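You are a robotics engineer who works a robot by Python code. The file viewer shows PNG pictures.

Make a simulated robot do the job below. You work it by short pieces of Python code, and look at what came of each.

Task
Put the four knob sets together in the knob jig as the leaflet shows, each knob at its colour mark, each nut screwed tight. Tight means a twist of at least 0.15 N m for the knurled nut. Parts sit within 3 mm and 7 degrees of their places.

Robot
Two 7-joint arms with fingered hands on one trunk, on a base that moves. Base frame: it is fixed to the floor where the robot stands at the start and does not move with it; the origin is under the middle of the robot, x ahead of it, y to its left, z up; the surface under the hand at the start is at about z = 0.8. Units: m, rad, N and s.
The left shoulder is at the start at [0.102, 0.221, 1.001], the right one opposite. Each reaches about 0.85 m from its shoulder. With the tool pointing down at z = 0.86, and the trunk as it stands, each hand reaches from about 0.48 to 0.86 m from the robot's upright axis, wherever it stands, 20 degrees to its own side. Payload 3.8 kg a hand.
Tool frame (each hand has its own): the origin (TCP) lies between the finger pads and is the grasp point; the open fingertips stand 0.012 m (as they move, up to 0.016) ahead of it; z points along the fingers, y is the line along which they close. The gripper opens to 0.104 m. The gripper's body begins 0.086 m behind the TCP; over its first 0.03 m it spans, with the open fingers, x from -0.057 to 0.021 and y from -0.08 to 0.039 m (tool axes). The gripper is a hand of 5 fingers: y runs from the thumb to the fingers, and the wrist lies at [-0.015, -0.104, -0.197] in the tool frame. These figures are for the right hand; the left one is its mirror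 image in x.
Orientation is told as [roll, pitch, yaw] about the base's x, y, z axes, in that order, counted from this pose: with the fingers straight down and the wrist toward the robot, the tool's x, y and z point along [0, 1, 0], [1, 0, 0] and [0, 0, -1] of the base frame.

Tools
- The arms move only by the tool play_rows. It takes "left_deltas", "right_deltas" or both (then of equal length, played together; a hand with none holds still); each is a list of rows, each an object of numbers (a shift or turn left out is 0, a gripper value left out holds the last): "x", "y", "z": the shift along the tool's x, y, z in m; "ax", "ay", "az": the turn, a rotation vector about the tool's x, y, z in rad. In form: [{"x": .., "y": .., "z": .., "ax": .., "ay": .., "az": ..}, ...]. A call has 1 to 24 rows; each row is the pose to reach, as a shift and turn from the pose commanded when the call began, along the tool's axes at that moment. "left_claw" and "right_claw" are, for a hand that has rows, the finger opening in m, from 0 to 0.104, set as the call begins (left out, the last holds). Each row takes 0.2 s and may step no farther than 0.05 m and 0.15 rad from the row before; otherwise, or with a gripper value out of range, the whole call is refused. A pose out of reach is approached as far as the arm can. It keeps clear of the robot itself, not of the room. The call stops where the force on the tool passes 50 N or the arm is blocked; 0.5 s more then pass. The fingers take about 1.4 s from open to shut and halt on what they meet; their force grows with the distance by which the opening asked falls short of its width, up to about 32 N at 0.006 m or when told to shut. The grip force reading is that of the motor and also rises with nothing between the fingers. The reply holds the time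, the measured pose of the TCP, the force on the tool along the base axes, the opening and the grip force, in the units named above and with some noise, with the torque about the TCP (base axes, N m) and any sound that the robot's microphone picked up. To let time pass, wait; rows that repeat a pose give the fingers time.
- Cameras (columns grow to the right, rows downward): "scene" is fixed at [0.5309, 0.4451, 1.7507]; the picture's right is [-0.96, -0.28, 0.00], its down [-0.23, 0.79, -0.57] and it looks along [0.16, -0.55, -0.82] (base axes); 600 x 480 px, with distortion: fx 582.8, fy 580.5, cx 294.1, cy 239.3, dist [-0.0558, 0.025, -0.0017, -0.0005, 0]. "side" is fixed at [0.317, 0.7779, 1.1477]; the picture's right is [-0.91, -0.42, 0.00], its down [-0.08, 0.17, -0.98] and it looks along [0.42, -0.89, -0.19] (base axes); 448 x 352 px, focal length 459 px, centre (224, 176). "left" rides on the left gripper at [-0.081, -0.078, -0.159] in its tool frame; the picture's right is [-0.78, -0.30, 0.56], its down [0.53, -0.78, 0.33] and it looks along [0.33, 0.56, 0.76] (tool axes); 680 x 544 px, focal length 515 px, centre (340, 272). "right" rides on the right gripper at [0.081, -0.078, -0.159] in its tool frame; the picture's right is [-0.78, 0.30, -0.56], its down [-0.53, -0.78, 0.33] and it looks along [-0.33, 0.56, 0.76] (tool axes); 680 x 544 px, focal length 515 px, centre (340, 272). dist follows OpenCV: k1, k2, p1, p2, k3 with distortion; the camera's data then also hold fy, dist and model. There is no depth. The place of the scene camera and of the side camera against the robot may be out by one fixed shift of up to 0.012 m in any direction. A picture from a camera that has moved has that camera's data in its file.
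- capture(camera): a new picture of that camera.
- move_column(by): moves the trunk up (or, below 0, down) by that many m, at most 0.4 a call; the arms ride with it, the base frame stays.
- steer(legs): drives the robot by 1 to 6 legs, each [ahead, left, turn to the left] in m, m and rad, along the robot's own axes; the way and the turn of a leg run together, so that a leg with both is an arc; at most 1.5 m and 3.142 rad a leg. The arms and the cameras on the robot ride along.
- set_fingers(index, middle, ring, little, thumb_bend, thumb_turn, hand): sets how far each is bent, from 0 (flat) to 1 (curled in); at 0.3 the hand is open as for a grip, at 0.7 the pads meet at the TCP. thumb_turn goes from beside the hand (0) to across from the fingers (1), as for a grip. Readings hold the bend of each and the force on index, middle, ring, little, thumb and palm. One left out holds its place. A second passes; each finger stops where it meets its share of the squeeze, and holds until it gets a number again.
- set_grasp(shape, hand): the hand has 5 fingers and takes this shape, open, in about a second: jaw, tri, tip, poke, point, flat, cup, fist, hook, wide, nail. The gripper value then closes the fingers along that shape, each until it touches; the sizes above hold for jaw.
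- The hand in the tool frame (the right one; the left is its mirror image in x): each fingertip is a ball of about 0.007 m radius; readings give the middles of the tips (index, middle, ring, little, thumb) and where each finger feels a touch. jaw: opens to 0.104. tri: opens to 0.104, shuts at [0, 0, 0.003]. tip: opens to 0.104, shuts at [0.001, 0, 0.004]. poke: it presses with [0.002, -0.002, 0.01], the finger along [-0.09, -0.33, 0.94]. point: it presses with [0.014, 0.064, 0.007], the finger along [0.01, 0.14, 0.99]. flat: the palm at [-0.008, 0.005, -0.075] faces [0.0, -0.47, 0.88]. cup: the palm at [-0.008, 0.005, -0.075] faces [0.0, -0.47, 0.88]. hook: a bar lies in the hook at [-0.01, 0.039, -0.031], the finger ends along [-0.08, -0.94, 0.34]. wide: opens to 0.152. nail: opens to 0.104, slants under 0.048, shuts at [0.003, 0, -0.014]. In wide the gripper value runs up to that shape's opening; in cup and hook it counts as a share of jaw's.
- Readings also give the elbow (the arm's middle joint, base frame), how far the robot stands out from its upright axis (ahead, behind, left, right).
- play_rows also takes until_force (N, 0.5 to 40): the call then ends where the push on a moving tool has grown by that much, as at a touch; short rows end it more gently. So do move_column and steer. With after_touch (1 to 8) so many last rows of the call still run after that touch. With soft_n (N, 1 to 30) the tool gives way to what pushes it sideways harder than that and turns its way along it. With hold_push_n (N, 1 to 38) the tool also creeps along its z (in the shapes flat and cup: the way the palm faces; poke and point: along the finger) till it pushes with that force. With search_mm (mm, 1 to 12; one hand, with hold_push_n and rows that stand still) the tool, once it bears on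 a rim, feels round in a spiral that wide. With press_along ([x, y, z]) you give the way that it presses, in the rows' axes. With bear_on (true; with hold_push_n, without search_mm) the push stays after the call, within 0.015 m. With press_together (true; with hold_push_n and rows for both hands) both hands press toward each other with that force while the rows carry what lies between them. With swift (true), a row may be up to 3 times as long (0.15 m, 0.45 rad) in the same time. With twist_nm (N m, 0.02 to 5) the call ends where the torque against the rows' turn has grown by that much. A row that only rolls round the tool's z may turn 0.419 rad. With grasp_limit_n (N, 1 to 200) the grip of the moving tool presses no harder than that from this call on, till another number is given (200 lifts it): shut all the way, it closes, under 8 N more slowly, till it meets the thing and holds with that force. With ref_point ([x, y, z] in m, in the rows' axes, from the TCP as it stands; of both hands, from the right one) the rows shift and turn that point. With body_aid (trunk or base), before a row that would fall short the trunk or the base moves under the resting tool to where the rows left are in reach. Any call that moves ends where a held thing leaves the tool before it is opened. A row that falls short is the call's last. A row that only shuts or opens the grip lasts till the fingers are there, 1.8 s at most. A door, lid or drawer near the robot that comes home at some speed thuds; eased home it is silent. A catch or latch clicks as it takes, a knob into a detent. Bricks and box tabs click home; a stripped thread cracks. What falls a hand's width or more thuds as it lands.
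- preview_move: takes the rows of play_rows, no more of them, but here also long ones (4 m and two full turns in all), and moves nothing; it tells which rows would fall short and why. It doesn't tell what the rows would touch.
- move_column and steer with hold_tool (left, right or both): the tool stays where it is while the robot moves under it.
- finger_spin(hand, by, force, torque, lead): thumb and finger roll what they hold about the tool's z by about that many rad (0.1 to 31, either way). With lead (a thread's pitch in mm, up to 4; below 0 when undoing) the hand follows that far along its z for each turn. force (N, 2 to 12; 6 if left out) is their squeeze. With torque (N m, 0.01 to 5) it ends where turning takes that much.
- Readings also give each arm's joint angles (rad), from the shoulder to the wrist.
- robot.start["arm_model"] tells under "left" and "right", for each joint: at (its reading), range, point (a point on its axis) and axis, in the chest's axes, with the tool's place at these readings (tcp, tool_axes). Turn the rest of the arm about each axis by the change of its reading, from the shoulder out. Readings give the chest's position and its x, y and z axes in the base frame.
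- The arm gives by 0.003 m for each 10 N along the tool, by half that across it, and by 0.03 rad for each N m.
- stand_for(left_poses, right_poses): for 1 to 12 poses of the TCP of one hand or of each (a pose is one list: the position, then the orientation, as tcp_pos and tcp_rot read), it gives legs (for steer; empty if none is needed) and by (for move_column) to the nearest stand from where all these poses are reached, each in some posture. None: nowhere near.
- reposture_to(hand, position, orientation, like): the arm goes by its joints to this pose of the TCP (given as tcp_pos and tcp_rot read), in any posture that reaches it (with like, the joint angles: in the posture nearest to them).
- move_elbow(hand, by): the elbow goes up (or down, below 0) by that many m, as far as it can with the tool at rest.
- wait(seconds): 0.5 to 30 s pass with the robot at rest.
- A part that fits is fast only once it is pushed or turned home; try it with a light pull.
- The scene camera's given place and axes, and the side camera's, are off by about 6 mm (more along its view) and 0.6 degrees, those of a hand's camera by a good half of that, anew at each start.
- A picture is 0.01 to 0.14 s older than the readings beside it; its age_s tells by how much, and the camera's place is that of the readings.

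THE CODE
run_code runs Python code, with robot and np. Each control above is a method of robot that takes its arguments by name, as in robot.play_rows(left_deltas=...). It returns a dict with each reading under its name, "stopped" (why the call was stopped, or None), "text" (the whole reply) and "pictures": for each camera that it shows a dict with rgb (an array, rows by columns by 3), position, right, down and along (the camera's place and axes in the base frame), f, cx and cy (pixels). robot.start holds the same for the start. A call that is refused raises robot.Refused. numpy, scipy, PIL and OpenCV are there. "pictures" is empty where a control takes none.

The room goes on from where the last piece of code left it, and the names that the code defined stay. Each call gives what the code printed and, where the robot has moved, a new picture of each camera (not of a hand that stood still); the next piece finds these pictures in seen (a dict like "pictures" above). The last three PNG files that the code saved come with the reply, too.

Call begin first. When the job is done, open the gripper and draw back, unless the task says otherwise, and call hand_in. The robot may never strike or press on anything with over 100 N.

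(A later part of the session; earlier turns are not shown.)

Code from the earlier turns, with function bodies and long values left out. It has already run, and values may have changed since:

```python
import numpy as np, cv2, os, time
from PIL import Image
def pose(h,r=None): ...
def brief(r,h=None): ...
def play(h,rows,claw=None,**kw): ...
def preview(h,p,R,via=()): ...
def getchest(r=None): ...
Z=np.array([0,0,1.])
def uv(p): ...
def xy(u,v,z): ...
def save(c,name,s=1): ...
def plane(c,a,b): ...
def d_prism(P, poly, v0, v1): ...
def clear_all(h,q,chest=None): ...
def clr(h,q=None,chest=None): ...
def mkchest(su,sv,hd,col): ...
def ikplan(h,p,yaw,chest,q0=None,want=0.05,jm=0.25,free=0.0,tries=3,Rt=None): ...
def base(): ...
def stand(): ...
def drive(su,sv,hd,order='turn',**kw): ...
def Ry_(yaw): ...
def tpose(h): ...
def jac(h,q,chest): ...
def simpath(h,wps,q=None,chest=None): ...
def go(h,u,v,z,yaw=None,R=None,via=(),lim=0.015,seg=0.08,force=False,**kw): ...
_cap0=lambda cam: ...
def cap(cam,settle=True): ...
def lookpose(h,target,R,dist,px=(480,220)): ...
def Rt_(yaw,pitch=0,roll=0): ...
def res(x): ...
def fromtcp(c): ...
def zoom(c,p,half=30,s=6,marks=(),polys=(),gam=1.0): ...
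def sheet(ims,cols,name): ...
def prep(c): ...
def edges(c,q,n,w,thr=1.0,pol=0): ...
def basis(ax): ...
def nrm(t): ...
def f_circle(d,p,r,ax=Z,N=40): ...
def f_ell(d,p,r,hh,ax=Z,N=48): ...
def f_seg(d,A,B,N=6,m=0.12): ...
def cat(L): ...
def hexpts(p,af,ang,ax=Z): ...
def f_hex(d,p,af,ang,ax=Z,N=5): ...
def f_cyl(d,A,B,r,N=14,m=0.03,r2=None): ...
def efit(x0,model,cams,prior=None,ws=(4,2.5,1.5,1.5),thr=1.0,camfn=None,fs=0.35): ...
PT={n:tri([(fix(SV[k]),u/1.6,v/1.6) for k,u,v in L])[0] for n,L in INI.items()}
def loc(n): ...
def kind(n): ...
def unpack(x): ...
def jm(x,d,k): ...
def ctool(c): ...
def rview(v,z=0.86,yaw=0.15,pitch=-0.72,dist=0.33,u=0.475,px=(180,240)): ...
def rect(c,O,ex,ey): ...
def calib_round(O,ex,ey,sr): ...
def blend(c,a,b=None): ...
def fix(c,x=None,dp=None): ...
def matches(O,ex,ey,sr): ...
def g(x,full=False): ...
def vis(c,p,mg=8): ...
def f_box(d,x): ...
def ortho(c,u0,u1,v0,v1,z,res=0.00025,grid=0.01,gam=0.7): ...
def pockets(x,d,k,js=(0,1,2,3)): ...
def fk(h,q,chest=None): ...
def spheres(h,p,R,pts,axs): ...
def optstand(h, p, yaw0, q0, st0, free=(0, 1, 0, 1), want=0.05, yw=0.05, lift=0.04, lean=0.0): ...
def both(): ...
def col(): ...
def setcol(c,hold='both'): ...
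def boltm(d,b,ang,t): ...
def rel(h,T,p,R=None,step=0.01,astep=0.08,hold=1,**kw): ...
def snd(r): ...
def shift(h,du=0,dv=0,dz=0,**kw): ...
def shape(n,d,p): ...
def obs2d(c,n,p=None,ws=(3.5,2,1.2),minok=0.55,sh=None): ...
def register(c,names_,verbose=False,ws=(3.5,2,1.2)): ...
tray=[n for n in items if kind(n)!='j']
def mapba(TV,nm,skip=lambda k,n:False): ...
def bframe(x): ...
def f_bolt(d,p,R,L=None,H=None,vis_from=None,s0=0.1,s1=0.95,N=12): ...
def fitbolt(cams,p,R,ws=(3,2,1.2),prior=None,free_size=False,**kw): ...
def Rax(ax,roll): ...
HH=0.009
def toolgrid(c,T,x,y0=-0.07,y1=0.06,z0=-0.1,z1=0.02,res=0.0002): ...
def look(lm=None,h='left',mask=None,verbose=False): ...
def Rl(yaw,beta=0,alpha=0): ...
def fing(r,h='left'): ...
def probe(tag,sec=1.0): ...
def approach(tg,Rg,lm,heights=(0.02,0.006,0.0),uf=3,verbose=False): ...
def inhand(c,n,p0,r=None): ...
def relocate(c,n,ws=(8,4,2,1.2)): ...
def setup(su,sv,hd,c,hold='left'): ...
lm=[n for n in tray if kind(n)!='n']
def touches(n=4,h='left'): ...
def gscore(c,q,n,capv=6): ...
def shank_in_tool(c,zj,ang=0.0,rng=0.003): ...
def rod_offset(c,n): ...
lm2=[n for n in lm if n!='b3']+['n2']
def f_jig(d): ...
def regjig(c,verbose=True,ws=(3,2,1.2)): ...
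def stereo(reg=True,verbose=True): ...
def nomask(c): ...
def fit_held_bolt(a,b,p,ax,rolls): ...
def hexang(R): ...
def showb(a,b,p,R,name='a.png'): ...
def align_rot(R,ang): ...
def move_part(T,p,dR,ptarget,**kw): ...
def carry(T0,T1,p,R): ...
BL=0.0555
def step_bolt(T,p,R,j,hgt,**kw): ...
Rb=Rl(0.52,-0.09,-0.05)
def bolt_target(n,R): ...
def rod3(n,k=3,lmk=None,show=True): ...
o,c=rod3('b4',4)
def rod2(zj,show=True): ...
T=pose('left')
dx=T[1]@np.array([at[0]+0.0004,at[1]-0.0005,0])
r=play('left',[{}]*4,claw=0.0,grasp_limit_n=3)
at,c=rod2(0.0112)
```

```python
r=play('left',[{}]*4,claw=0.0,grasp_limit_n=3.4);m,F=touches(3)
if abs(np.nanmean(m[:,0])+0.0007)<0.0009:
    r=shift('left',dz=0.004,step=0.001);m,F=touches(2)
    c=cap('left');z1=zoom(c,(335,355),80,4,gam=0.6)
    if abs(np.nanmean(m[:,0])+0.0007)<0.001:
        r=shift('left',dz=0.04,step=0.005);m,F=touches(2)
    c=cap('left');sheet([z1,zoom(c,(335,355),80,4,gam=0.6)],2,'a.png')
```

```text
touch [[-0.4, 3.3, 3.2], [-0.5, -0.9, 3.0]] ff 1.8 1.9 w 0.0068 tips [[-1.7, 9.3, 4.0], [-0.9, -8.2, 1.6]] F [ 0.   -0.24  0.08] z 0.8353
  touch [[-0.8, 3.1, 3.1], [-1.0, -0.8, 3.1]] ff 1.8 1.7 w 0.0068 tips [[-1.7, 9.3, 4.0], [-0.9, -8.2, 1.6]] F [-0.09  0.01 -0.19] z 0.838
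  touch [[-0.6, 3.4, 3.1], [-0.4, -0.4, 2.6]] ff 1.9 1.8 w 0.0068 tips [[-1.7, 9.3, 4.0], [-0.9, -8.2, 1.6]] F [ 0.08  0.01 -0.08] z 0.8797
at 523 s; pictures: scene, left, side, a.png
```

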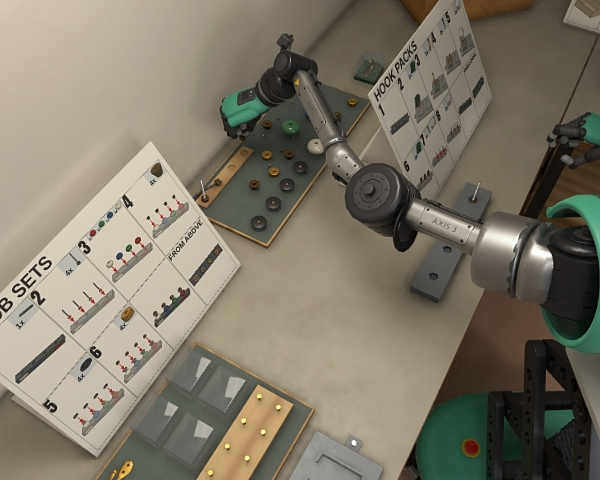

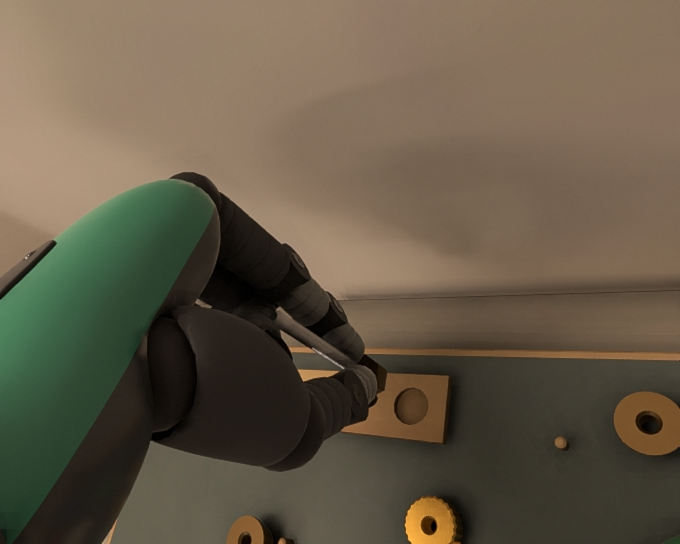

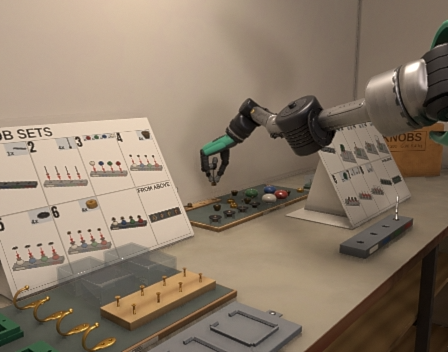

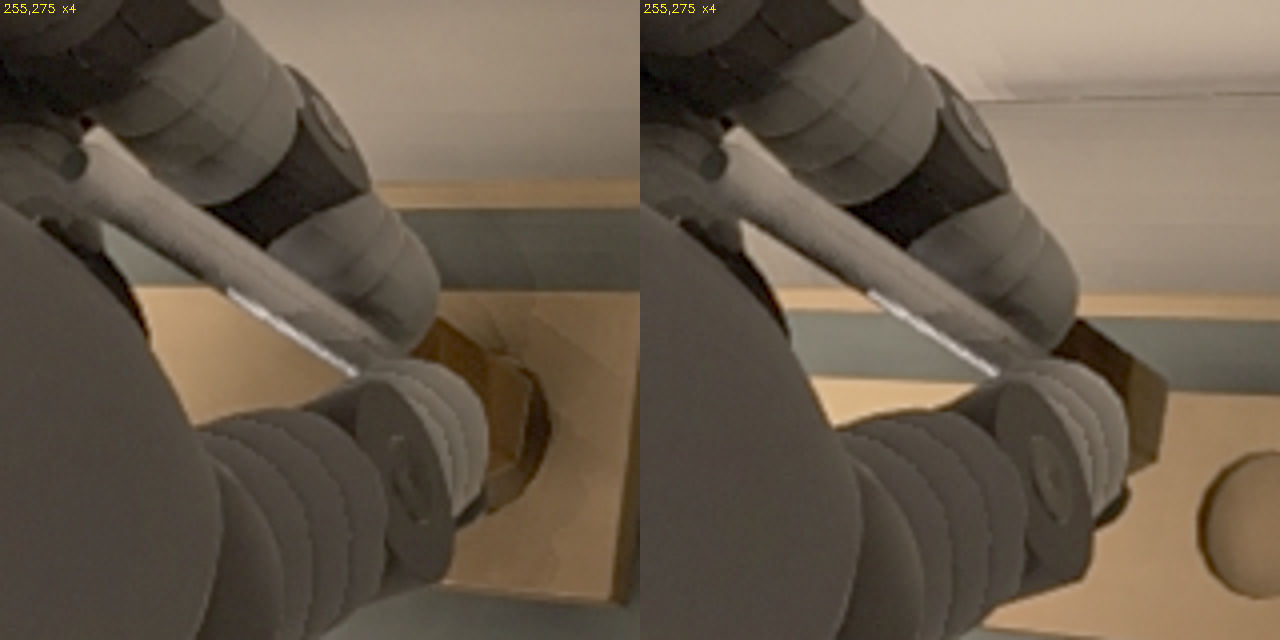

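```python
for L in (tray,lm,lm2):
    if 'b4' in L:L.remove('b4')
go('left',0.72,-0.02,0.885,yaw=-0.3,via=[(0.90,-0.06,0.885,Rb),(0.84,-0.02,0.885,0.3)])
touches(1)
setup(0.08,0.08,-1.03,0.18)
Rj=Rl(-1.574,-0.09,-0.05)
go('left',0.474,-0.185,0.865,R=Rj,via=[(0.55,-0.05,0.88,-1.3),(0.475,-0.14,0.875,Rj)])
touches(1)
print(tpose('right'))
pr,Rr=rview(-0.19,z=0.845);print(pr)
print(simpath('right',[(xy(*pr),Rr)]),preview('right',xy(*pr),Rr))
```

```text
left at [ 0.7217 -0.0201  0.8849] -0.301 {'hook': (0.087, 'cam'), 'knob': (0.117, 'lit'), 'wall': (0.242, 'lit'), 'table': (0.197, 'wrist')} q [0.562, 2.211, -1.005, 2.183, 0.956, -0.578, 1.496]
  touch [[-1.0, 3.3, 2.9], [-0.1, -1.3, 2.9]] ff 1.6 1.6 w 0.0068 tips [[-1.7, 9.3, 4.0], [-0.9, -8.2, 1.6]] F [-0.01  0.4  -0.16] z 0.8848
stand [ 0.0854  0.0829 -1.0389] None [0.552, 0.366, 0.568, 0.475] None
col 0.18 None
left at [ 0.4736 -0.1852  0.8664] -1.567 {'hook': (0.057, 'lit'), 'knob': (0.289, 'elbow'), 'wall': (0.419, 'elbow'), 'table': (0.16, 'elbow')} q [0.195, 1.075, -0.405, 2.124, 0.998, -0.915, 0.173]
  touch [[-0.4, 3.0, 2.4], [0.1, -1.0, 2.5]] ff 1.7 1.6 w 0.0068 tips [[-0.6, 9.2, 3.1], [-0.9, -8.2, 1.6]] F [ 0.2  -0.42  0.02] z 0.8663
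(array([ 0.3701, -0.3339,  0.8729]), np.float64(0.14709142453120044))
[ 0.3389 -0.2736  0.8869]
(array([ 0.5772,  0.7569, -1.013 ,  1.864 ,  1.8884, -0.3013, -1.1172]), {'hook': (0.177, 'tip'), 'knob': (0.573, 'tip'), 'wall': (0.63, 'tip'), 'table': (0.064, 'wrist')}, np.float64(9.041843290488537e-07)) every row is in reach
right fingertips at the last pose, as now bent (base frame): [[0.27, -0.346, 0.912], [0.227, -0.352, 0.92], [0.217, -0.368, 0.925], [0.211, -0.379, 0.928], [0.235, -0.343, 0.884]]
at 541 s; pictures: scene, right, left, side
```

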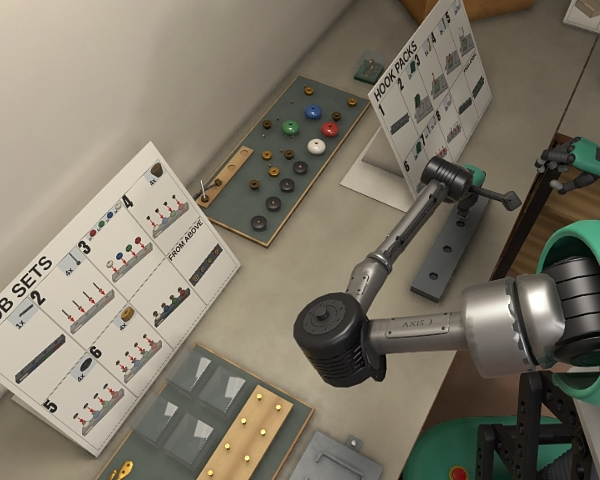

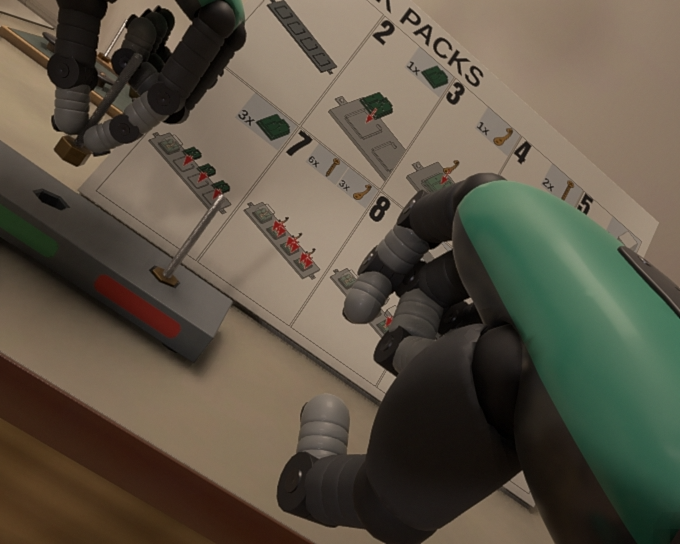

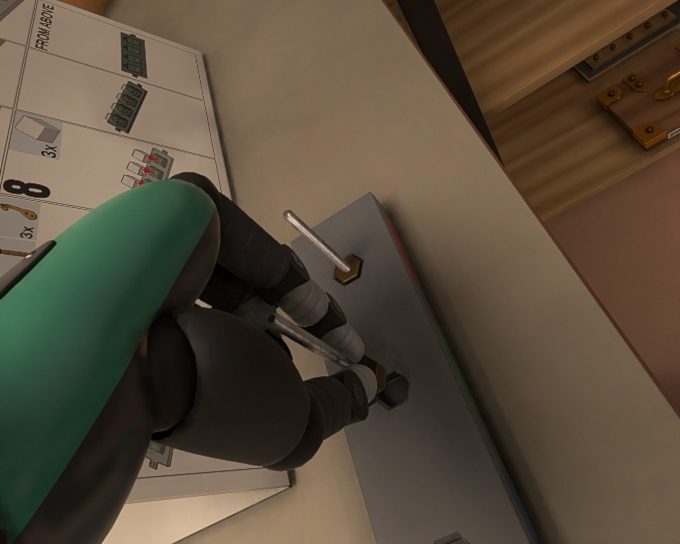

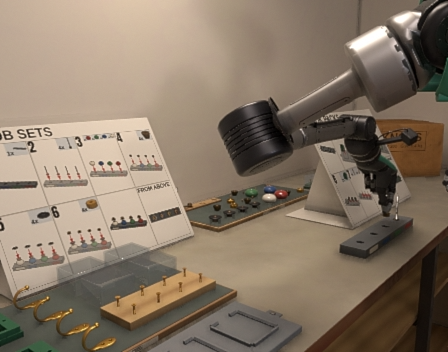

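```python
go('right',0.368,-0.265,0.876,R=Rt_(0.15,-0.72))
a,b=stereo();T=fix(a)['T']
p=T[0]+T[1]@np.array([-0.0012,0.0005,0.011]);ax=T[1]@np.array([0.07,0.10,-1]);ax/=np.linalg.norm(ax)
sc,p,R,info=fit_held_bolt(a,b,p,ax,[-0.2,0,0.2]);print(round(sc,2),np.round(uv(p-PT['j3'])*1000-[0,0,HH*1000],1),uv(R[:,2]),round(hexang(R),3),info)
showb(a,b,p,R)
```

```text
right at [ 0.367  -0.2645  0.8763] 0.15 {'hook': (0.173, 'tip'), 'knob': (0.544, 'tip'), 'wall': (0.625, 'tip'), 'table': (0.065, 'wrist')} q [0.621, 0.674, -1.075, 1.801, 1.796, -0.264, -1.045]
  reg left [-0.4 -0.2  0.1  1.  -0.6  0.2] [(71, 172, 0.21)]
  reg right [ 0.4 -0.  -0.3  0.8  0.2  0.1] [(118, 172, 0.19)]
0.87 [-0.9  3.5 24.7] [ 0.1033 -0.0326  0.9941] -0.002 [(26, 63, 0.38), (55, 63, 0.36)]
at 543 s; pictures: scene, right, side, a.png
```

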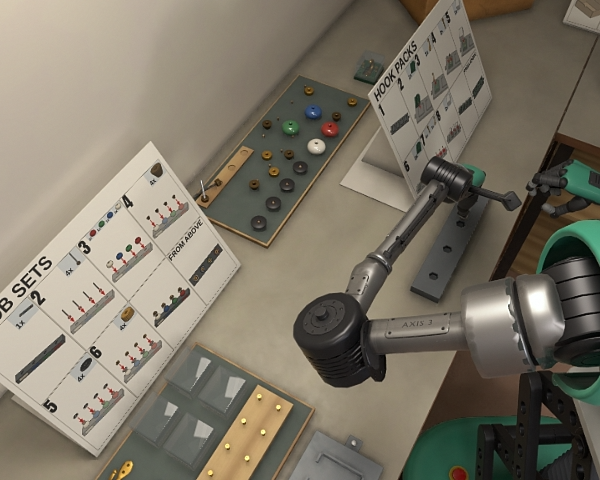

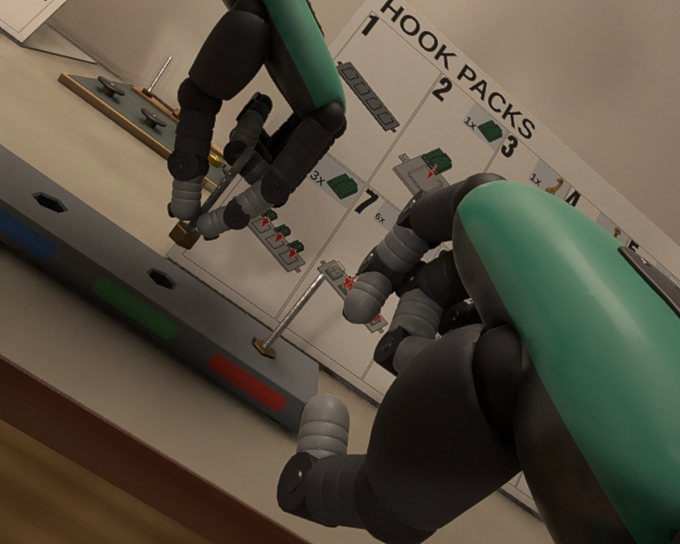

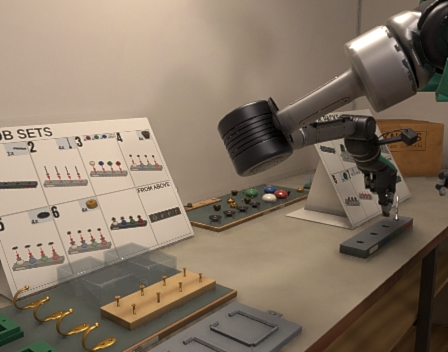

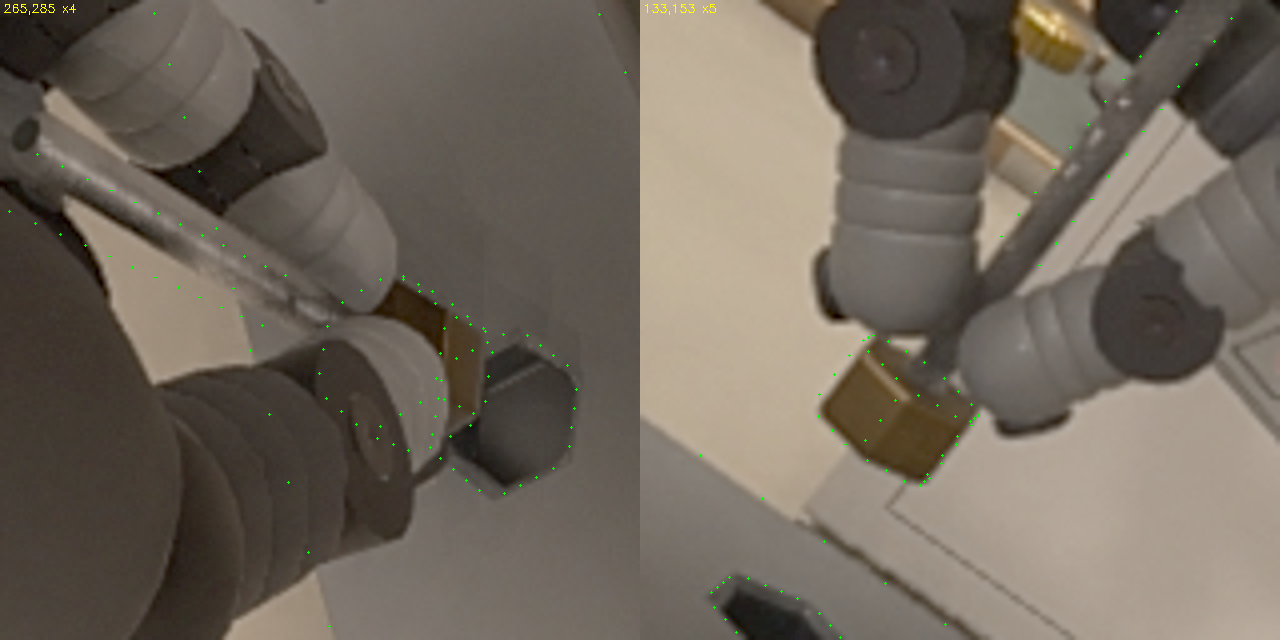

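```python
def init_axis(a,b,p,rng=0.2):
    best=None;aa,bb=nomask(a),nomask(b)
    for c in (aa,bb):prep(c)
    da,db=fix(a),fix(b)
    for du in np.arange(-rng,rng+1e-6,0.02):
        for dv in np.arange(-rng,rng+1e-6,0.02):
            ax=xy(du,dv,1);ax/=np.linalg.norm(ax)
            s=gscore(aa,*cat([f_cyl(da,p+ax*BL*0.3,p+ax*BL*0.9,0.0025,N=12),f_circle(da,p+ax*BL,0.0015,ax,N=12)]))+gscore(bb,*f_cyl(db,p+ax*BL*0.3,p+ax*BL*0.8,0.0025,N=12))
            if best is None or s>best[0]:best=(s,ax)
    return best[1]
ax=init_axis(a,b,p);print(uv(ax))
sc,p,R,info=fit_held_bolt(a,b,p,ax,[-0.2,0,0.2]);print(round(sc,2),np.round(uv(p-PT['j3'])*1000-[0,0,HH*1000],1),uv(R[:,2]),round(hexang(R),3),info)
print(T[1].T@(p-T[0]),T[1].T@R[:,2])
showb(a,b,p,R)
```

```text
[ 0.0399 -0.0399  0.9984]
1.11 [-0.7  3.5 24.9] [ 0.0209 -0.0375  0.9991] 0.133 [(41, 57, 0.3), (55, 57, 0.31)]
[0.0011 0.0014 0.0118] [-0.0772  0.0861 -0.9933]
at 543 s; pictures: a.png
```

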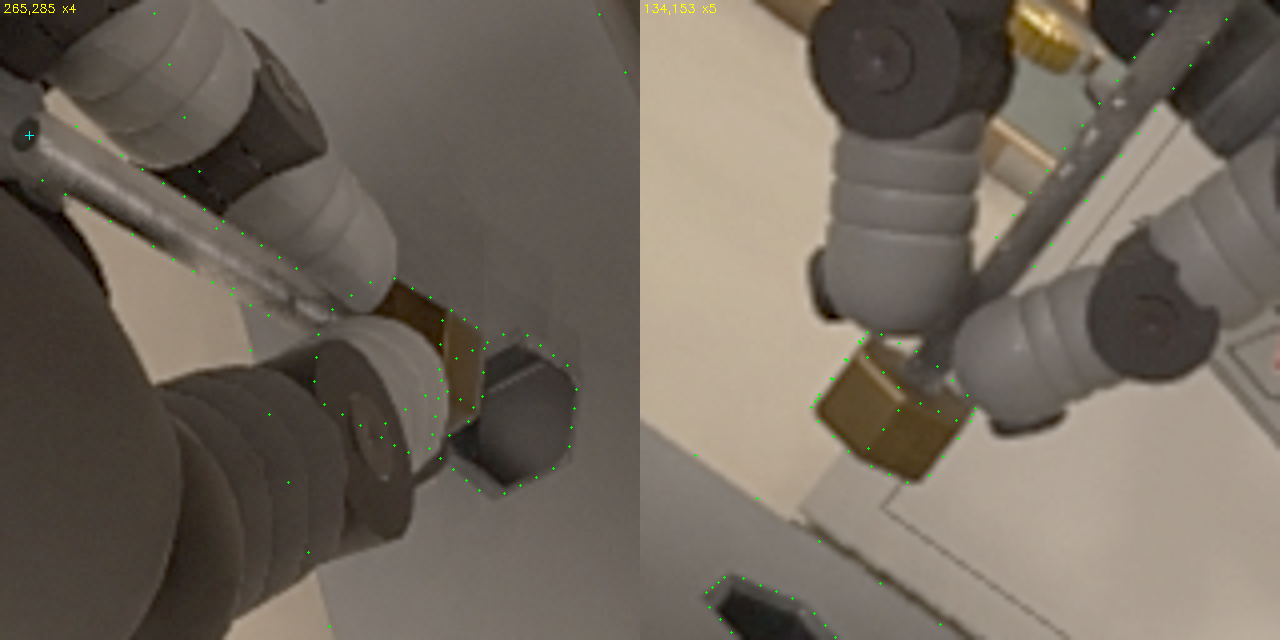

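```python
T,p,R,a,b=step_bolt(T,p,R,'j3',0.012)
T,p,R,a,b=step_bolt(T,p,R,'j3',0.005)
T,p,R,a,b=step_bolt(T,p,R,'j3',0.0015,until_force=1.5)
showb(a,b,p,R)
```

```text
1.15 [1.6 0.  9.5] [ 0.0024 -0.0076  1.    ] 0.014 [(43, 57, 0.25), (52, 63, 0.32)]
0.75 [ 0.2 -0.   4.9] [-0.0298  0.0049  0.9995] -0.007 [(31, 57, 0.27), (42, 63, 0.4)]
0.73 [-0.2 -1.   2. ] [-0.0149  0.0406  0.9991] -0.091 [(37, 57, 0.47), (42, 63, 0.4)]
at 548 s; pictures: scene, left, side, a.png
```

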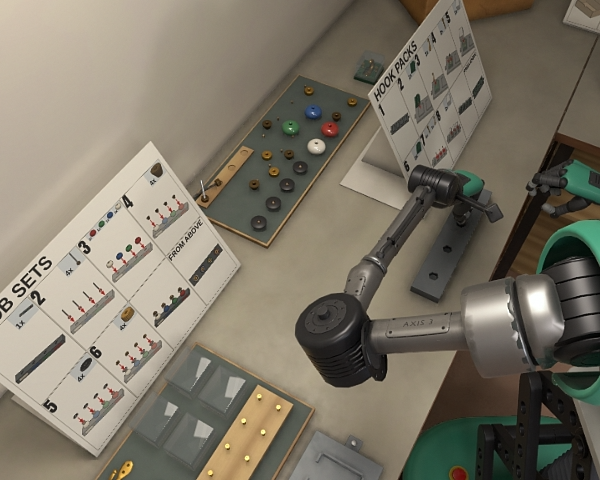

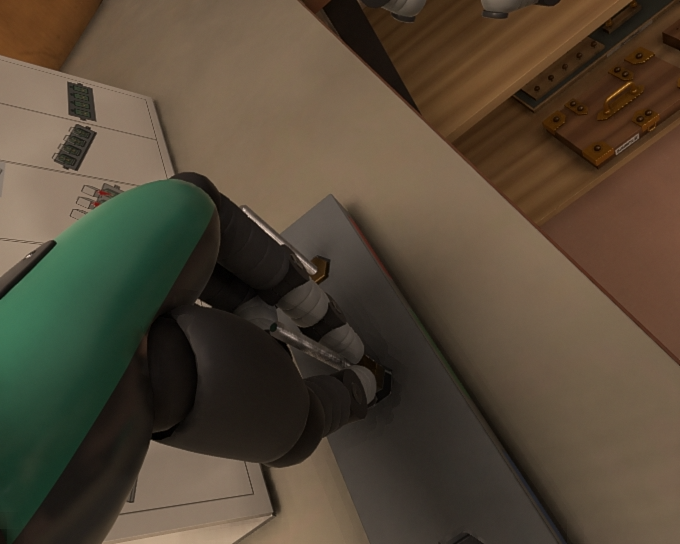

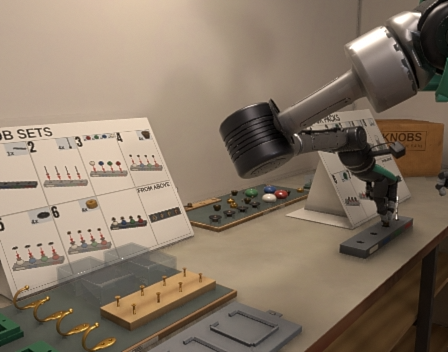

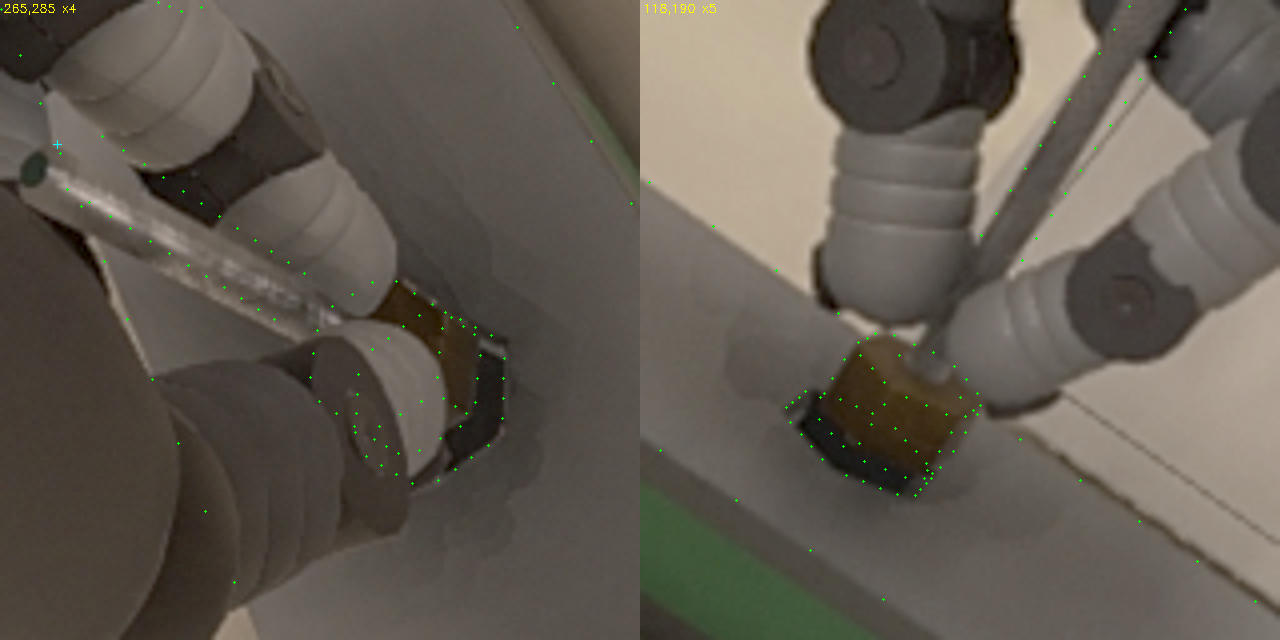

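```python
def refit(p,R,rolls=(-0.12,0,0.12),j='j3',new=True):
    global a,b
    if new:a,b=stereo(verbose=False)
    T=fix(a)['T'];ax=init_axis(a,b,p)
    sc,p,R,info=fit_held_bolt(a,b,p,ax,[hexang(R)+k for k in rolls]);print(round(sc,2),'junction',np.round(uv(p-PT[j])*1000-[0,0,HH*1000],1),'bottom',np.round(uv(p-R[:,2]*HH-PT[j])*1000,1),np.round(uv(R[:,2]),3),round(hexang(R),3),info,'tool',np.round(T[1].T@(p-T[0])*1000,1),np.round(T[1].T@R[:,2],3))
    return T,p,R
touches(2)
T,p,R=refit(p,R,rolls=(0,0.1,0.2));showb(a,b,p,R)
```

```text
touch [[0.2, 2.8, 2.9], [0.2, -1.6, 3.4]] ff 1.8 1.8 w 0.0053 tips [[-2.2, 7.9, 2.3], [-0.5, -8.0, 1.4]] F [-0.14 -0.48 -0.18] z 0.8446
1.12 junction [-0.1 -1.   2. ] bottom [-0.3 -1.6  2. ] [0.024 0.067 0.997] -0.07 [(41, 57, 0.28), (52, 63, 0.37)] tool [ 2.   2.1 13.1] [-0.084  0.021 -0.996]
at 549 s; pictures: scene, side, a.png
```

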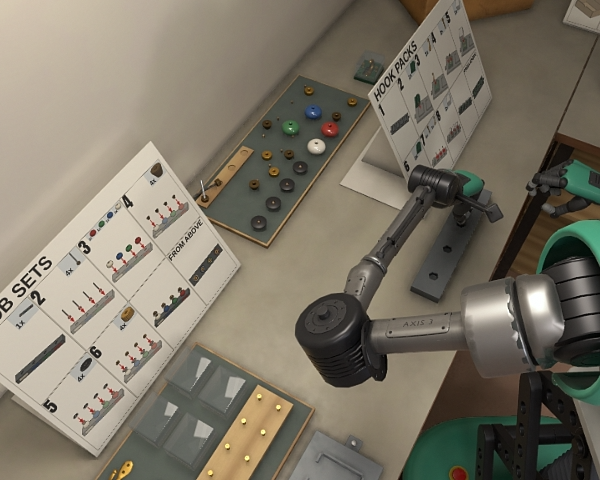

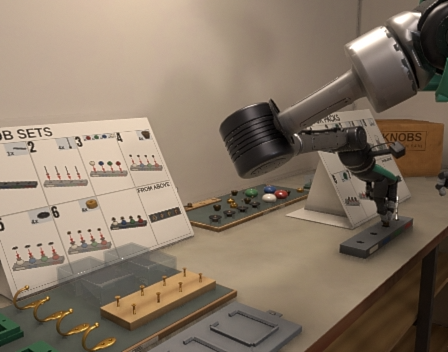

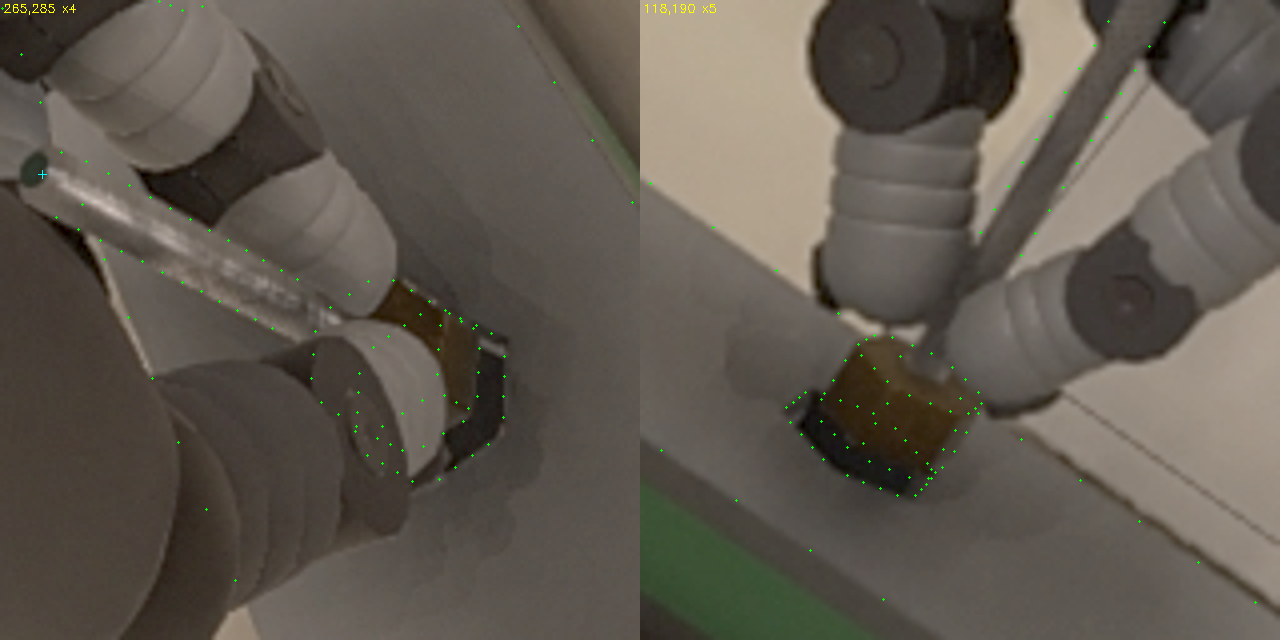

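```python
def stepb(T,p,R,j,hgt,**kw):
    dR=align_rot(R,-0.004);r=move_part(T,p,dR,PT[j]+Z*(HH+hgt),step=0.002,astep=0.05,**kw)
    global a,b
    a,b=stereo(verbose=False);p,R=carry(T,fix(a)['T'],p,R)
    print('F',r['left_force'],end=' ');return refit(p,R,rolls=(-0.06,0.06),j=j,new=False)
T,p,R=stepb(T,p,R,'j3',0.001,until_force=1.5)
e=uv(p-R[:,2]*HH-PT['j3'])
if np.hypot(e[0],e[1])<0.0008 and abs(hexang(R))<0.06:
    T,p,R=stepb(T,p,R,'j3',-0.004,until_force=1.0)
touches(1);showb(a,b,p,R)
```

```text
F [0.0, 0.3, 1.4] 1.08 junction [-1.4  0.1  0.5] bottom [-1.4  0.1  0.5] [ 0.006 -0.004  1.   ] 0.001 [(42, 57, 0.3), (57, 63, 0.37)] tool [ 1.9  1.7 13.3] [-0.082  0.026 -0.996]
  touch [[-0.2, 3.2, 3.5], [0.0, -0.9, 2.6]] ff 1.8 1.8 w 0.0053 tips [[-2.2, 7.9, 2.3], [-0.5, -8.0, 1.4]] F [ 0.16  0.41 -0.1 ] z 0.8431
at 551 s; pictures: scene, left, side, a.png
```

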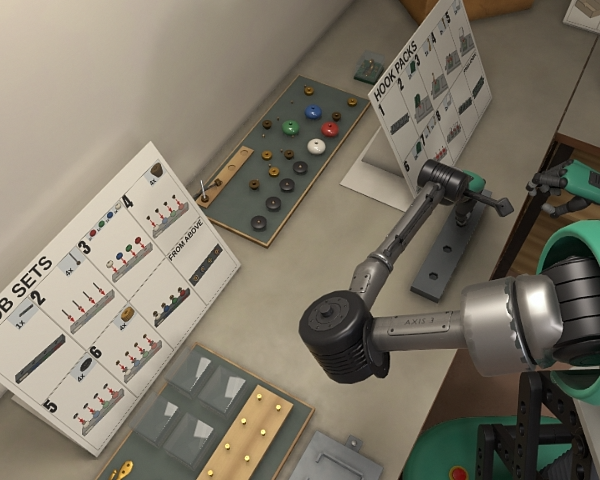

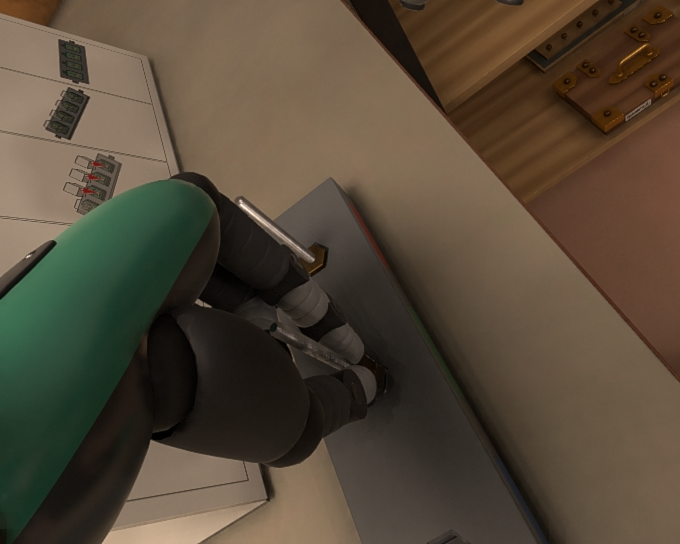

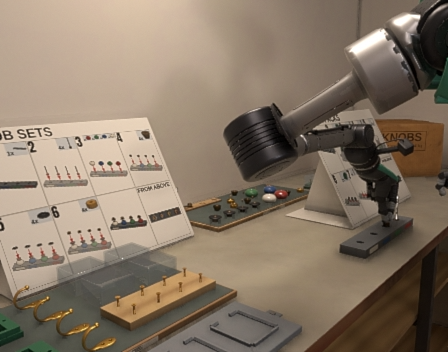

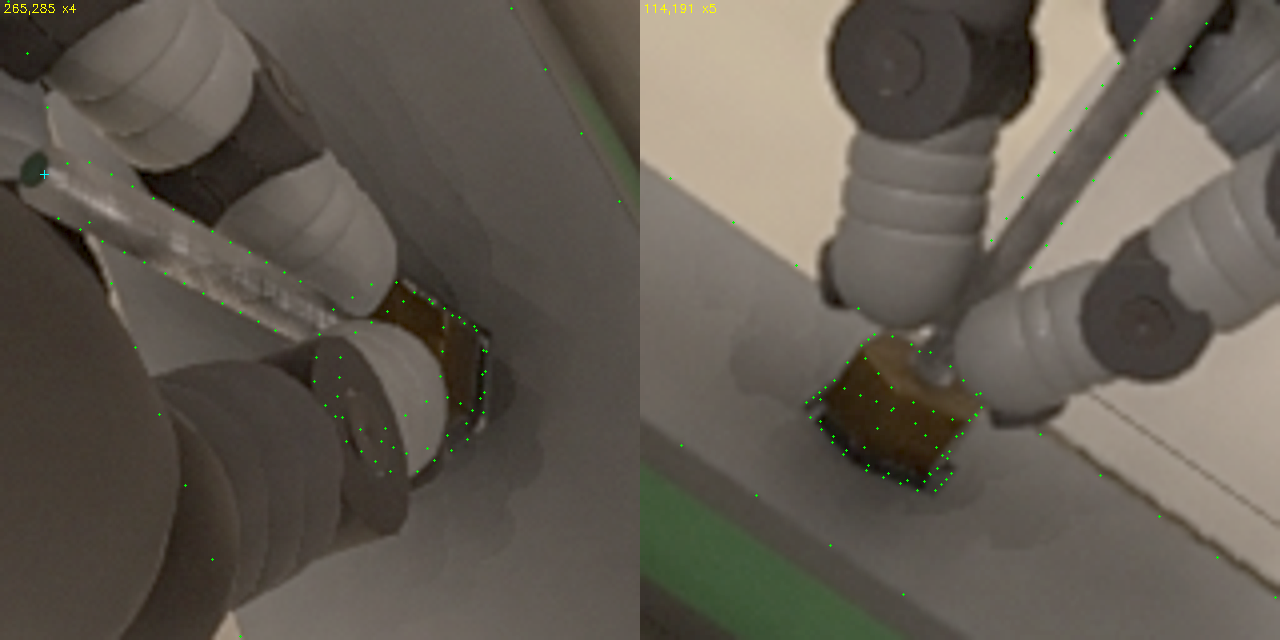

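```python
for i in range(3):
    T,p,R=stepb(T,p,R,'j3',0.0005,until_force=1.5)
    e=uv(p-R[:,2]*HH-PT['j3'])
    if np.hypot(e[0],e[1])<0.0007 and abs(hexang(R))<0.06:
        T,p,R=stepb(T,p,R,'j3',-0.004,until_force=1.0);break
touches(1);showb(a,b,p,R)
```

```text
F [-0.4, 0.0, 0.5] 1.1 junction [ 0.1 -0.   1. ] bottom [ 0.1 -0.1  1. ] [0.004 0.005 1.   ] 0.02 [(45, 57, 0.26), (52, 63, 0.4)] tool [ 1.8  1.9 12.7] [-0.079  0.024 -0.997]
F [0.4, 0.2, -0.9] 1.08 junction [-0.3 -0.2 -3.5] bottom [-0.5 -0.3 -3.5] [0.021 0.02  1.   ] -0.12 [(46, 63, 0.29), (51, 63, 0.36)] tool [ 1.3  2.3 12.4] [-0.06   0.004 -0.998]
  touch [[-1.7, 3.0, 2.8], [-1.4, -0.9, 1.5]] ff 2.1 2.0 w 0.006 tips [[-2.2, 7.9, 2.3], [-1.1, -8.5, 1.7]] F [ 0.54  0.37 -0.25] z 0.8394
at 554 s; pictures: scene, left, side, a.png
```

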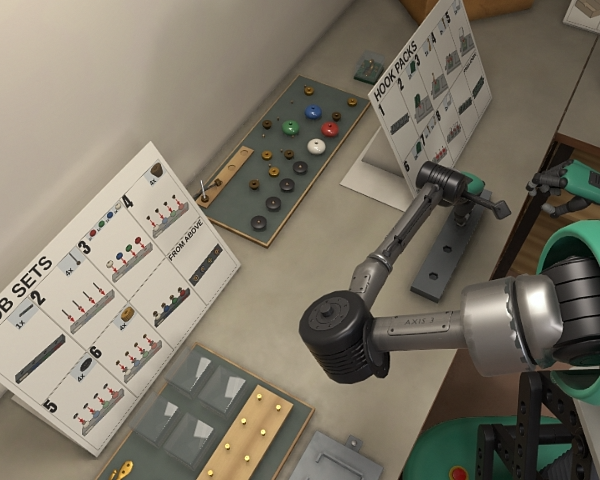

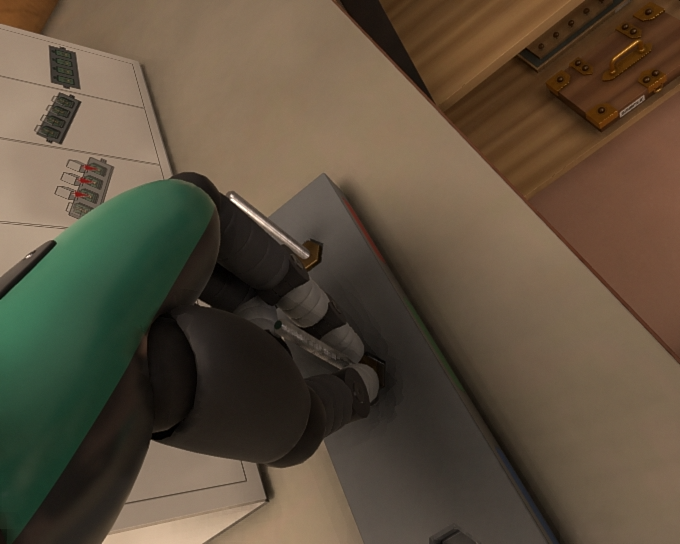

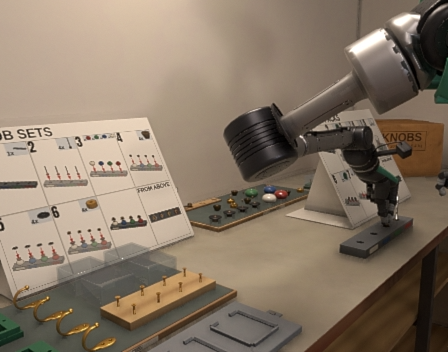

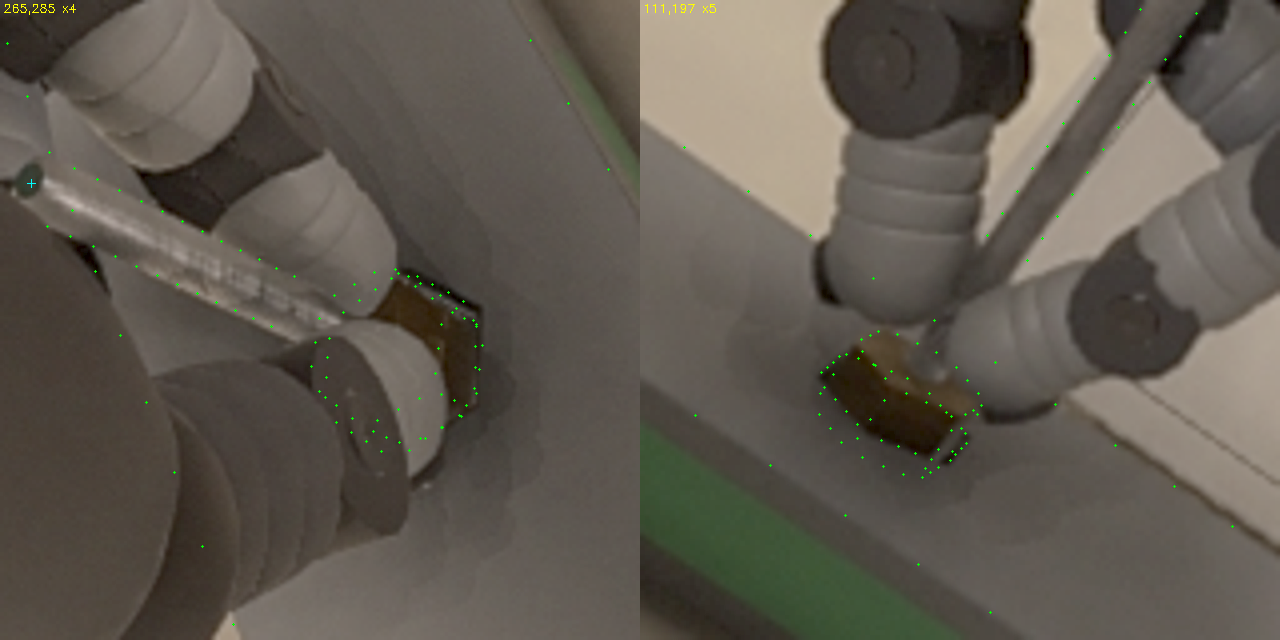

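```python
r=shift('left',dz=-0.0045,step=0.001,until_force=1.0);brief(r,'left')
a,b=stereo(verbose=False);p,R=carry(T,fix(a)['T'],p,R);T=fix(a)['T']
print(np.round(uv(p-PT['j3'])*1000-[0,0,HH*1000],1))
z1=zoom(b,PT['j3']+Z*0.008,64,5,gam=0.6)
r=play('left',[{}]*3,claw=0.02);brief(r,'left');snd(r)
a,b=stereo(verbose=False);z2=zoom(b,PT['j3']+Z*0.008,64,5,gam=0.6)
sheet([z1,z2],2,'a.png')
r=shift('left',dz=0.03,step=0.005,until_force=2);brief(r,'left')
r=shift('left',dz=0.04,step=0.008,until_force=2);brief(r,'left')
a,b=stereo(verbose=False)
sc,p,R,info=fit_held_bolt(a,b,PT['j3']+Z*0.0008,Z,[0]);print(round(sc,2),np.round(uv(p-PT['j3'])*1000,1),uv(R[:,2]),round(hexang(R),3),info)
def showb2(p,R,name='b.png'):sheet([zoom(c,p+Z*0.025,80,4,gam=0.6,polys=[f_bolt(fix(c),p,R,s0=0.3)[0],f_jig(fix(c))[0]],marks=[p+R[:,2]*BL]) for c in (a,b)],2,name)
showb2(p,R)
```

```text
STOP stopped in row 6 (left hand): the force on the tool changed by as much as was asked; the commanded pose now lies on the row's line, as far along as the tool got
left t 556.7 p [0.4134, -0.2975, 0.8343] rot [-0.078, -0.027, -1.931] F [0.7, -0.1, 0.4] M [-0.02, 0.0, -0.02] w 0.0056 gf 3.5 stop stopped in row 6 (left hand): the force on the tool changed by as much as was asked; the commanded pose now lies on the row's line, as far along as the tool got
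[-0.2  0.5 -8.4]
left t 559.0 p [0.4135, -0.2975, 0.8344] rot [-0.079, -0.024, -1.933] F [-0.4, -1.4, 1.4] M [0.0, -0.03, -0.02] w 0.0203 gf 0.0 stop None
left t 561.1 p [0.4145, -0.2997, 0.8643] rot [-0.079, -0.024, -1.933] F [-0.5, -0.1, 0.3] M [-0.02, 0.03, 0.02] w 0.0212 gf 0.2 stop None
left t 563.3 p [0.4129, -0.2989, 0.9042] rot [-0.078, -0.027, -1.931] F [-0.1, -0.2, -0.5] M [-0.01, 0.0, 0.01] w 0.0212 gf 0.1 stop None
1.25 [-0.   0.4  0.8] [ 0.0062 -0.009   0.9999] -0.024 [(43, 57, 0.18), (46, 63, 0.22)]
at 564 s; pictures: scene, left, side, a.png, b.png
```

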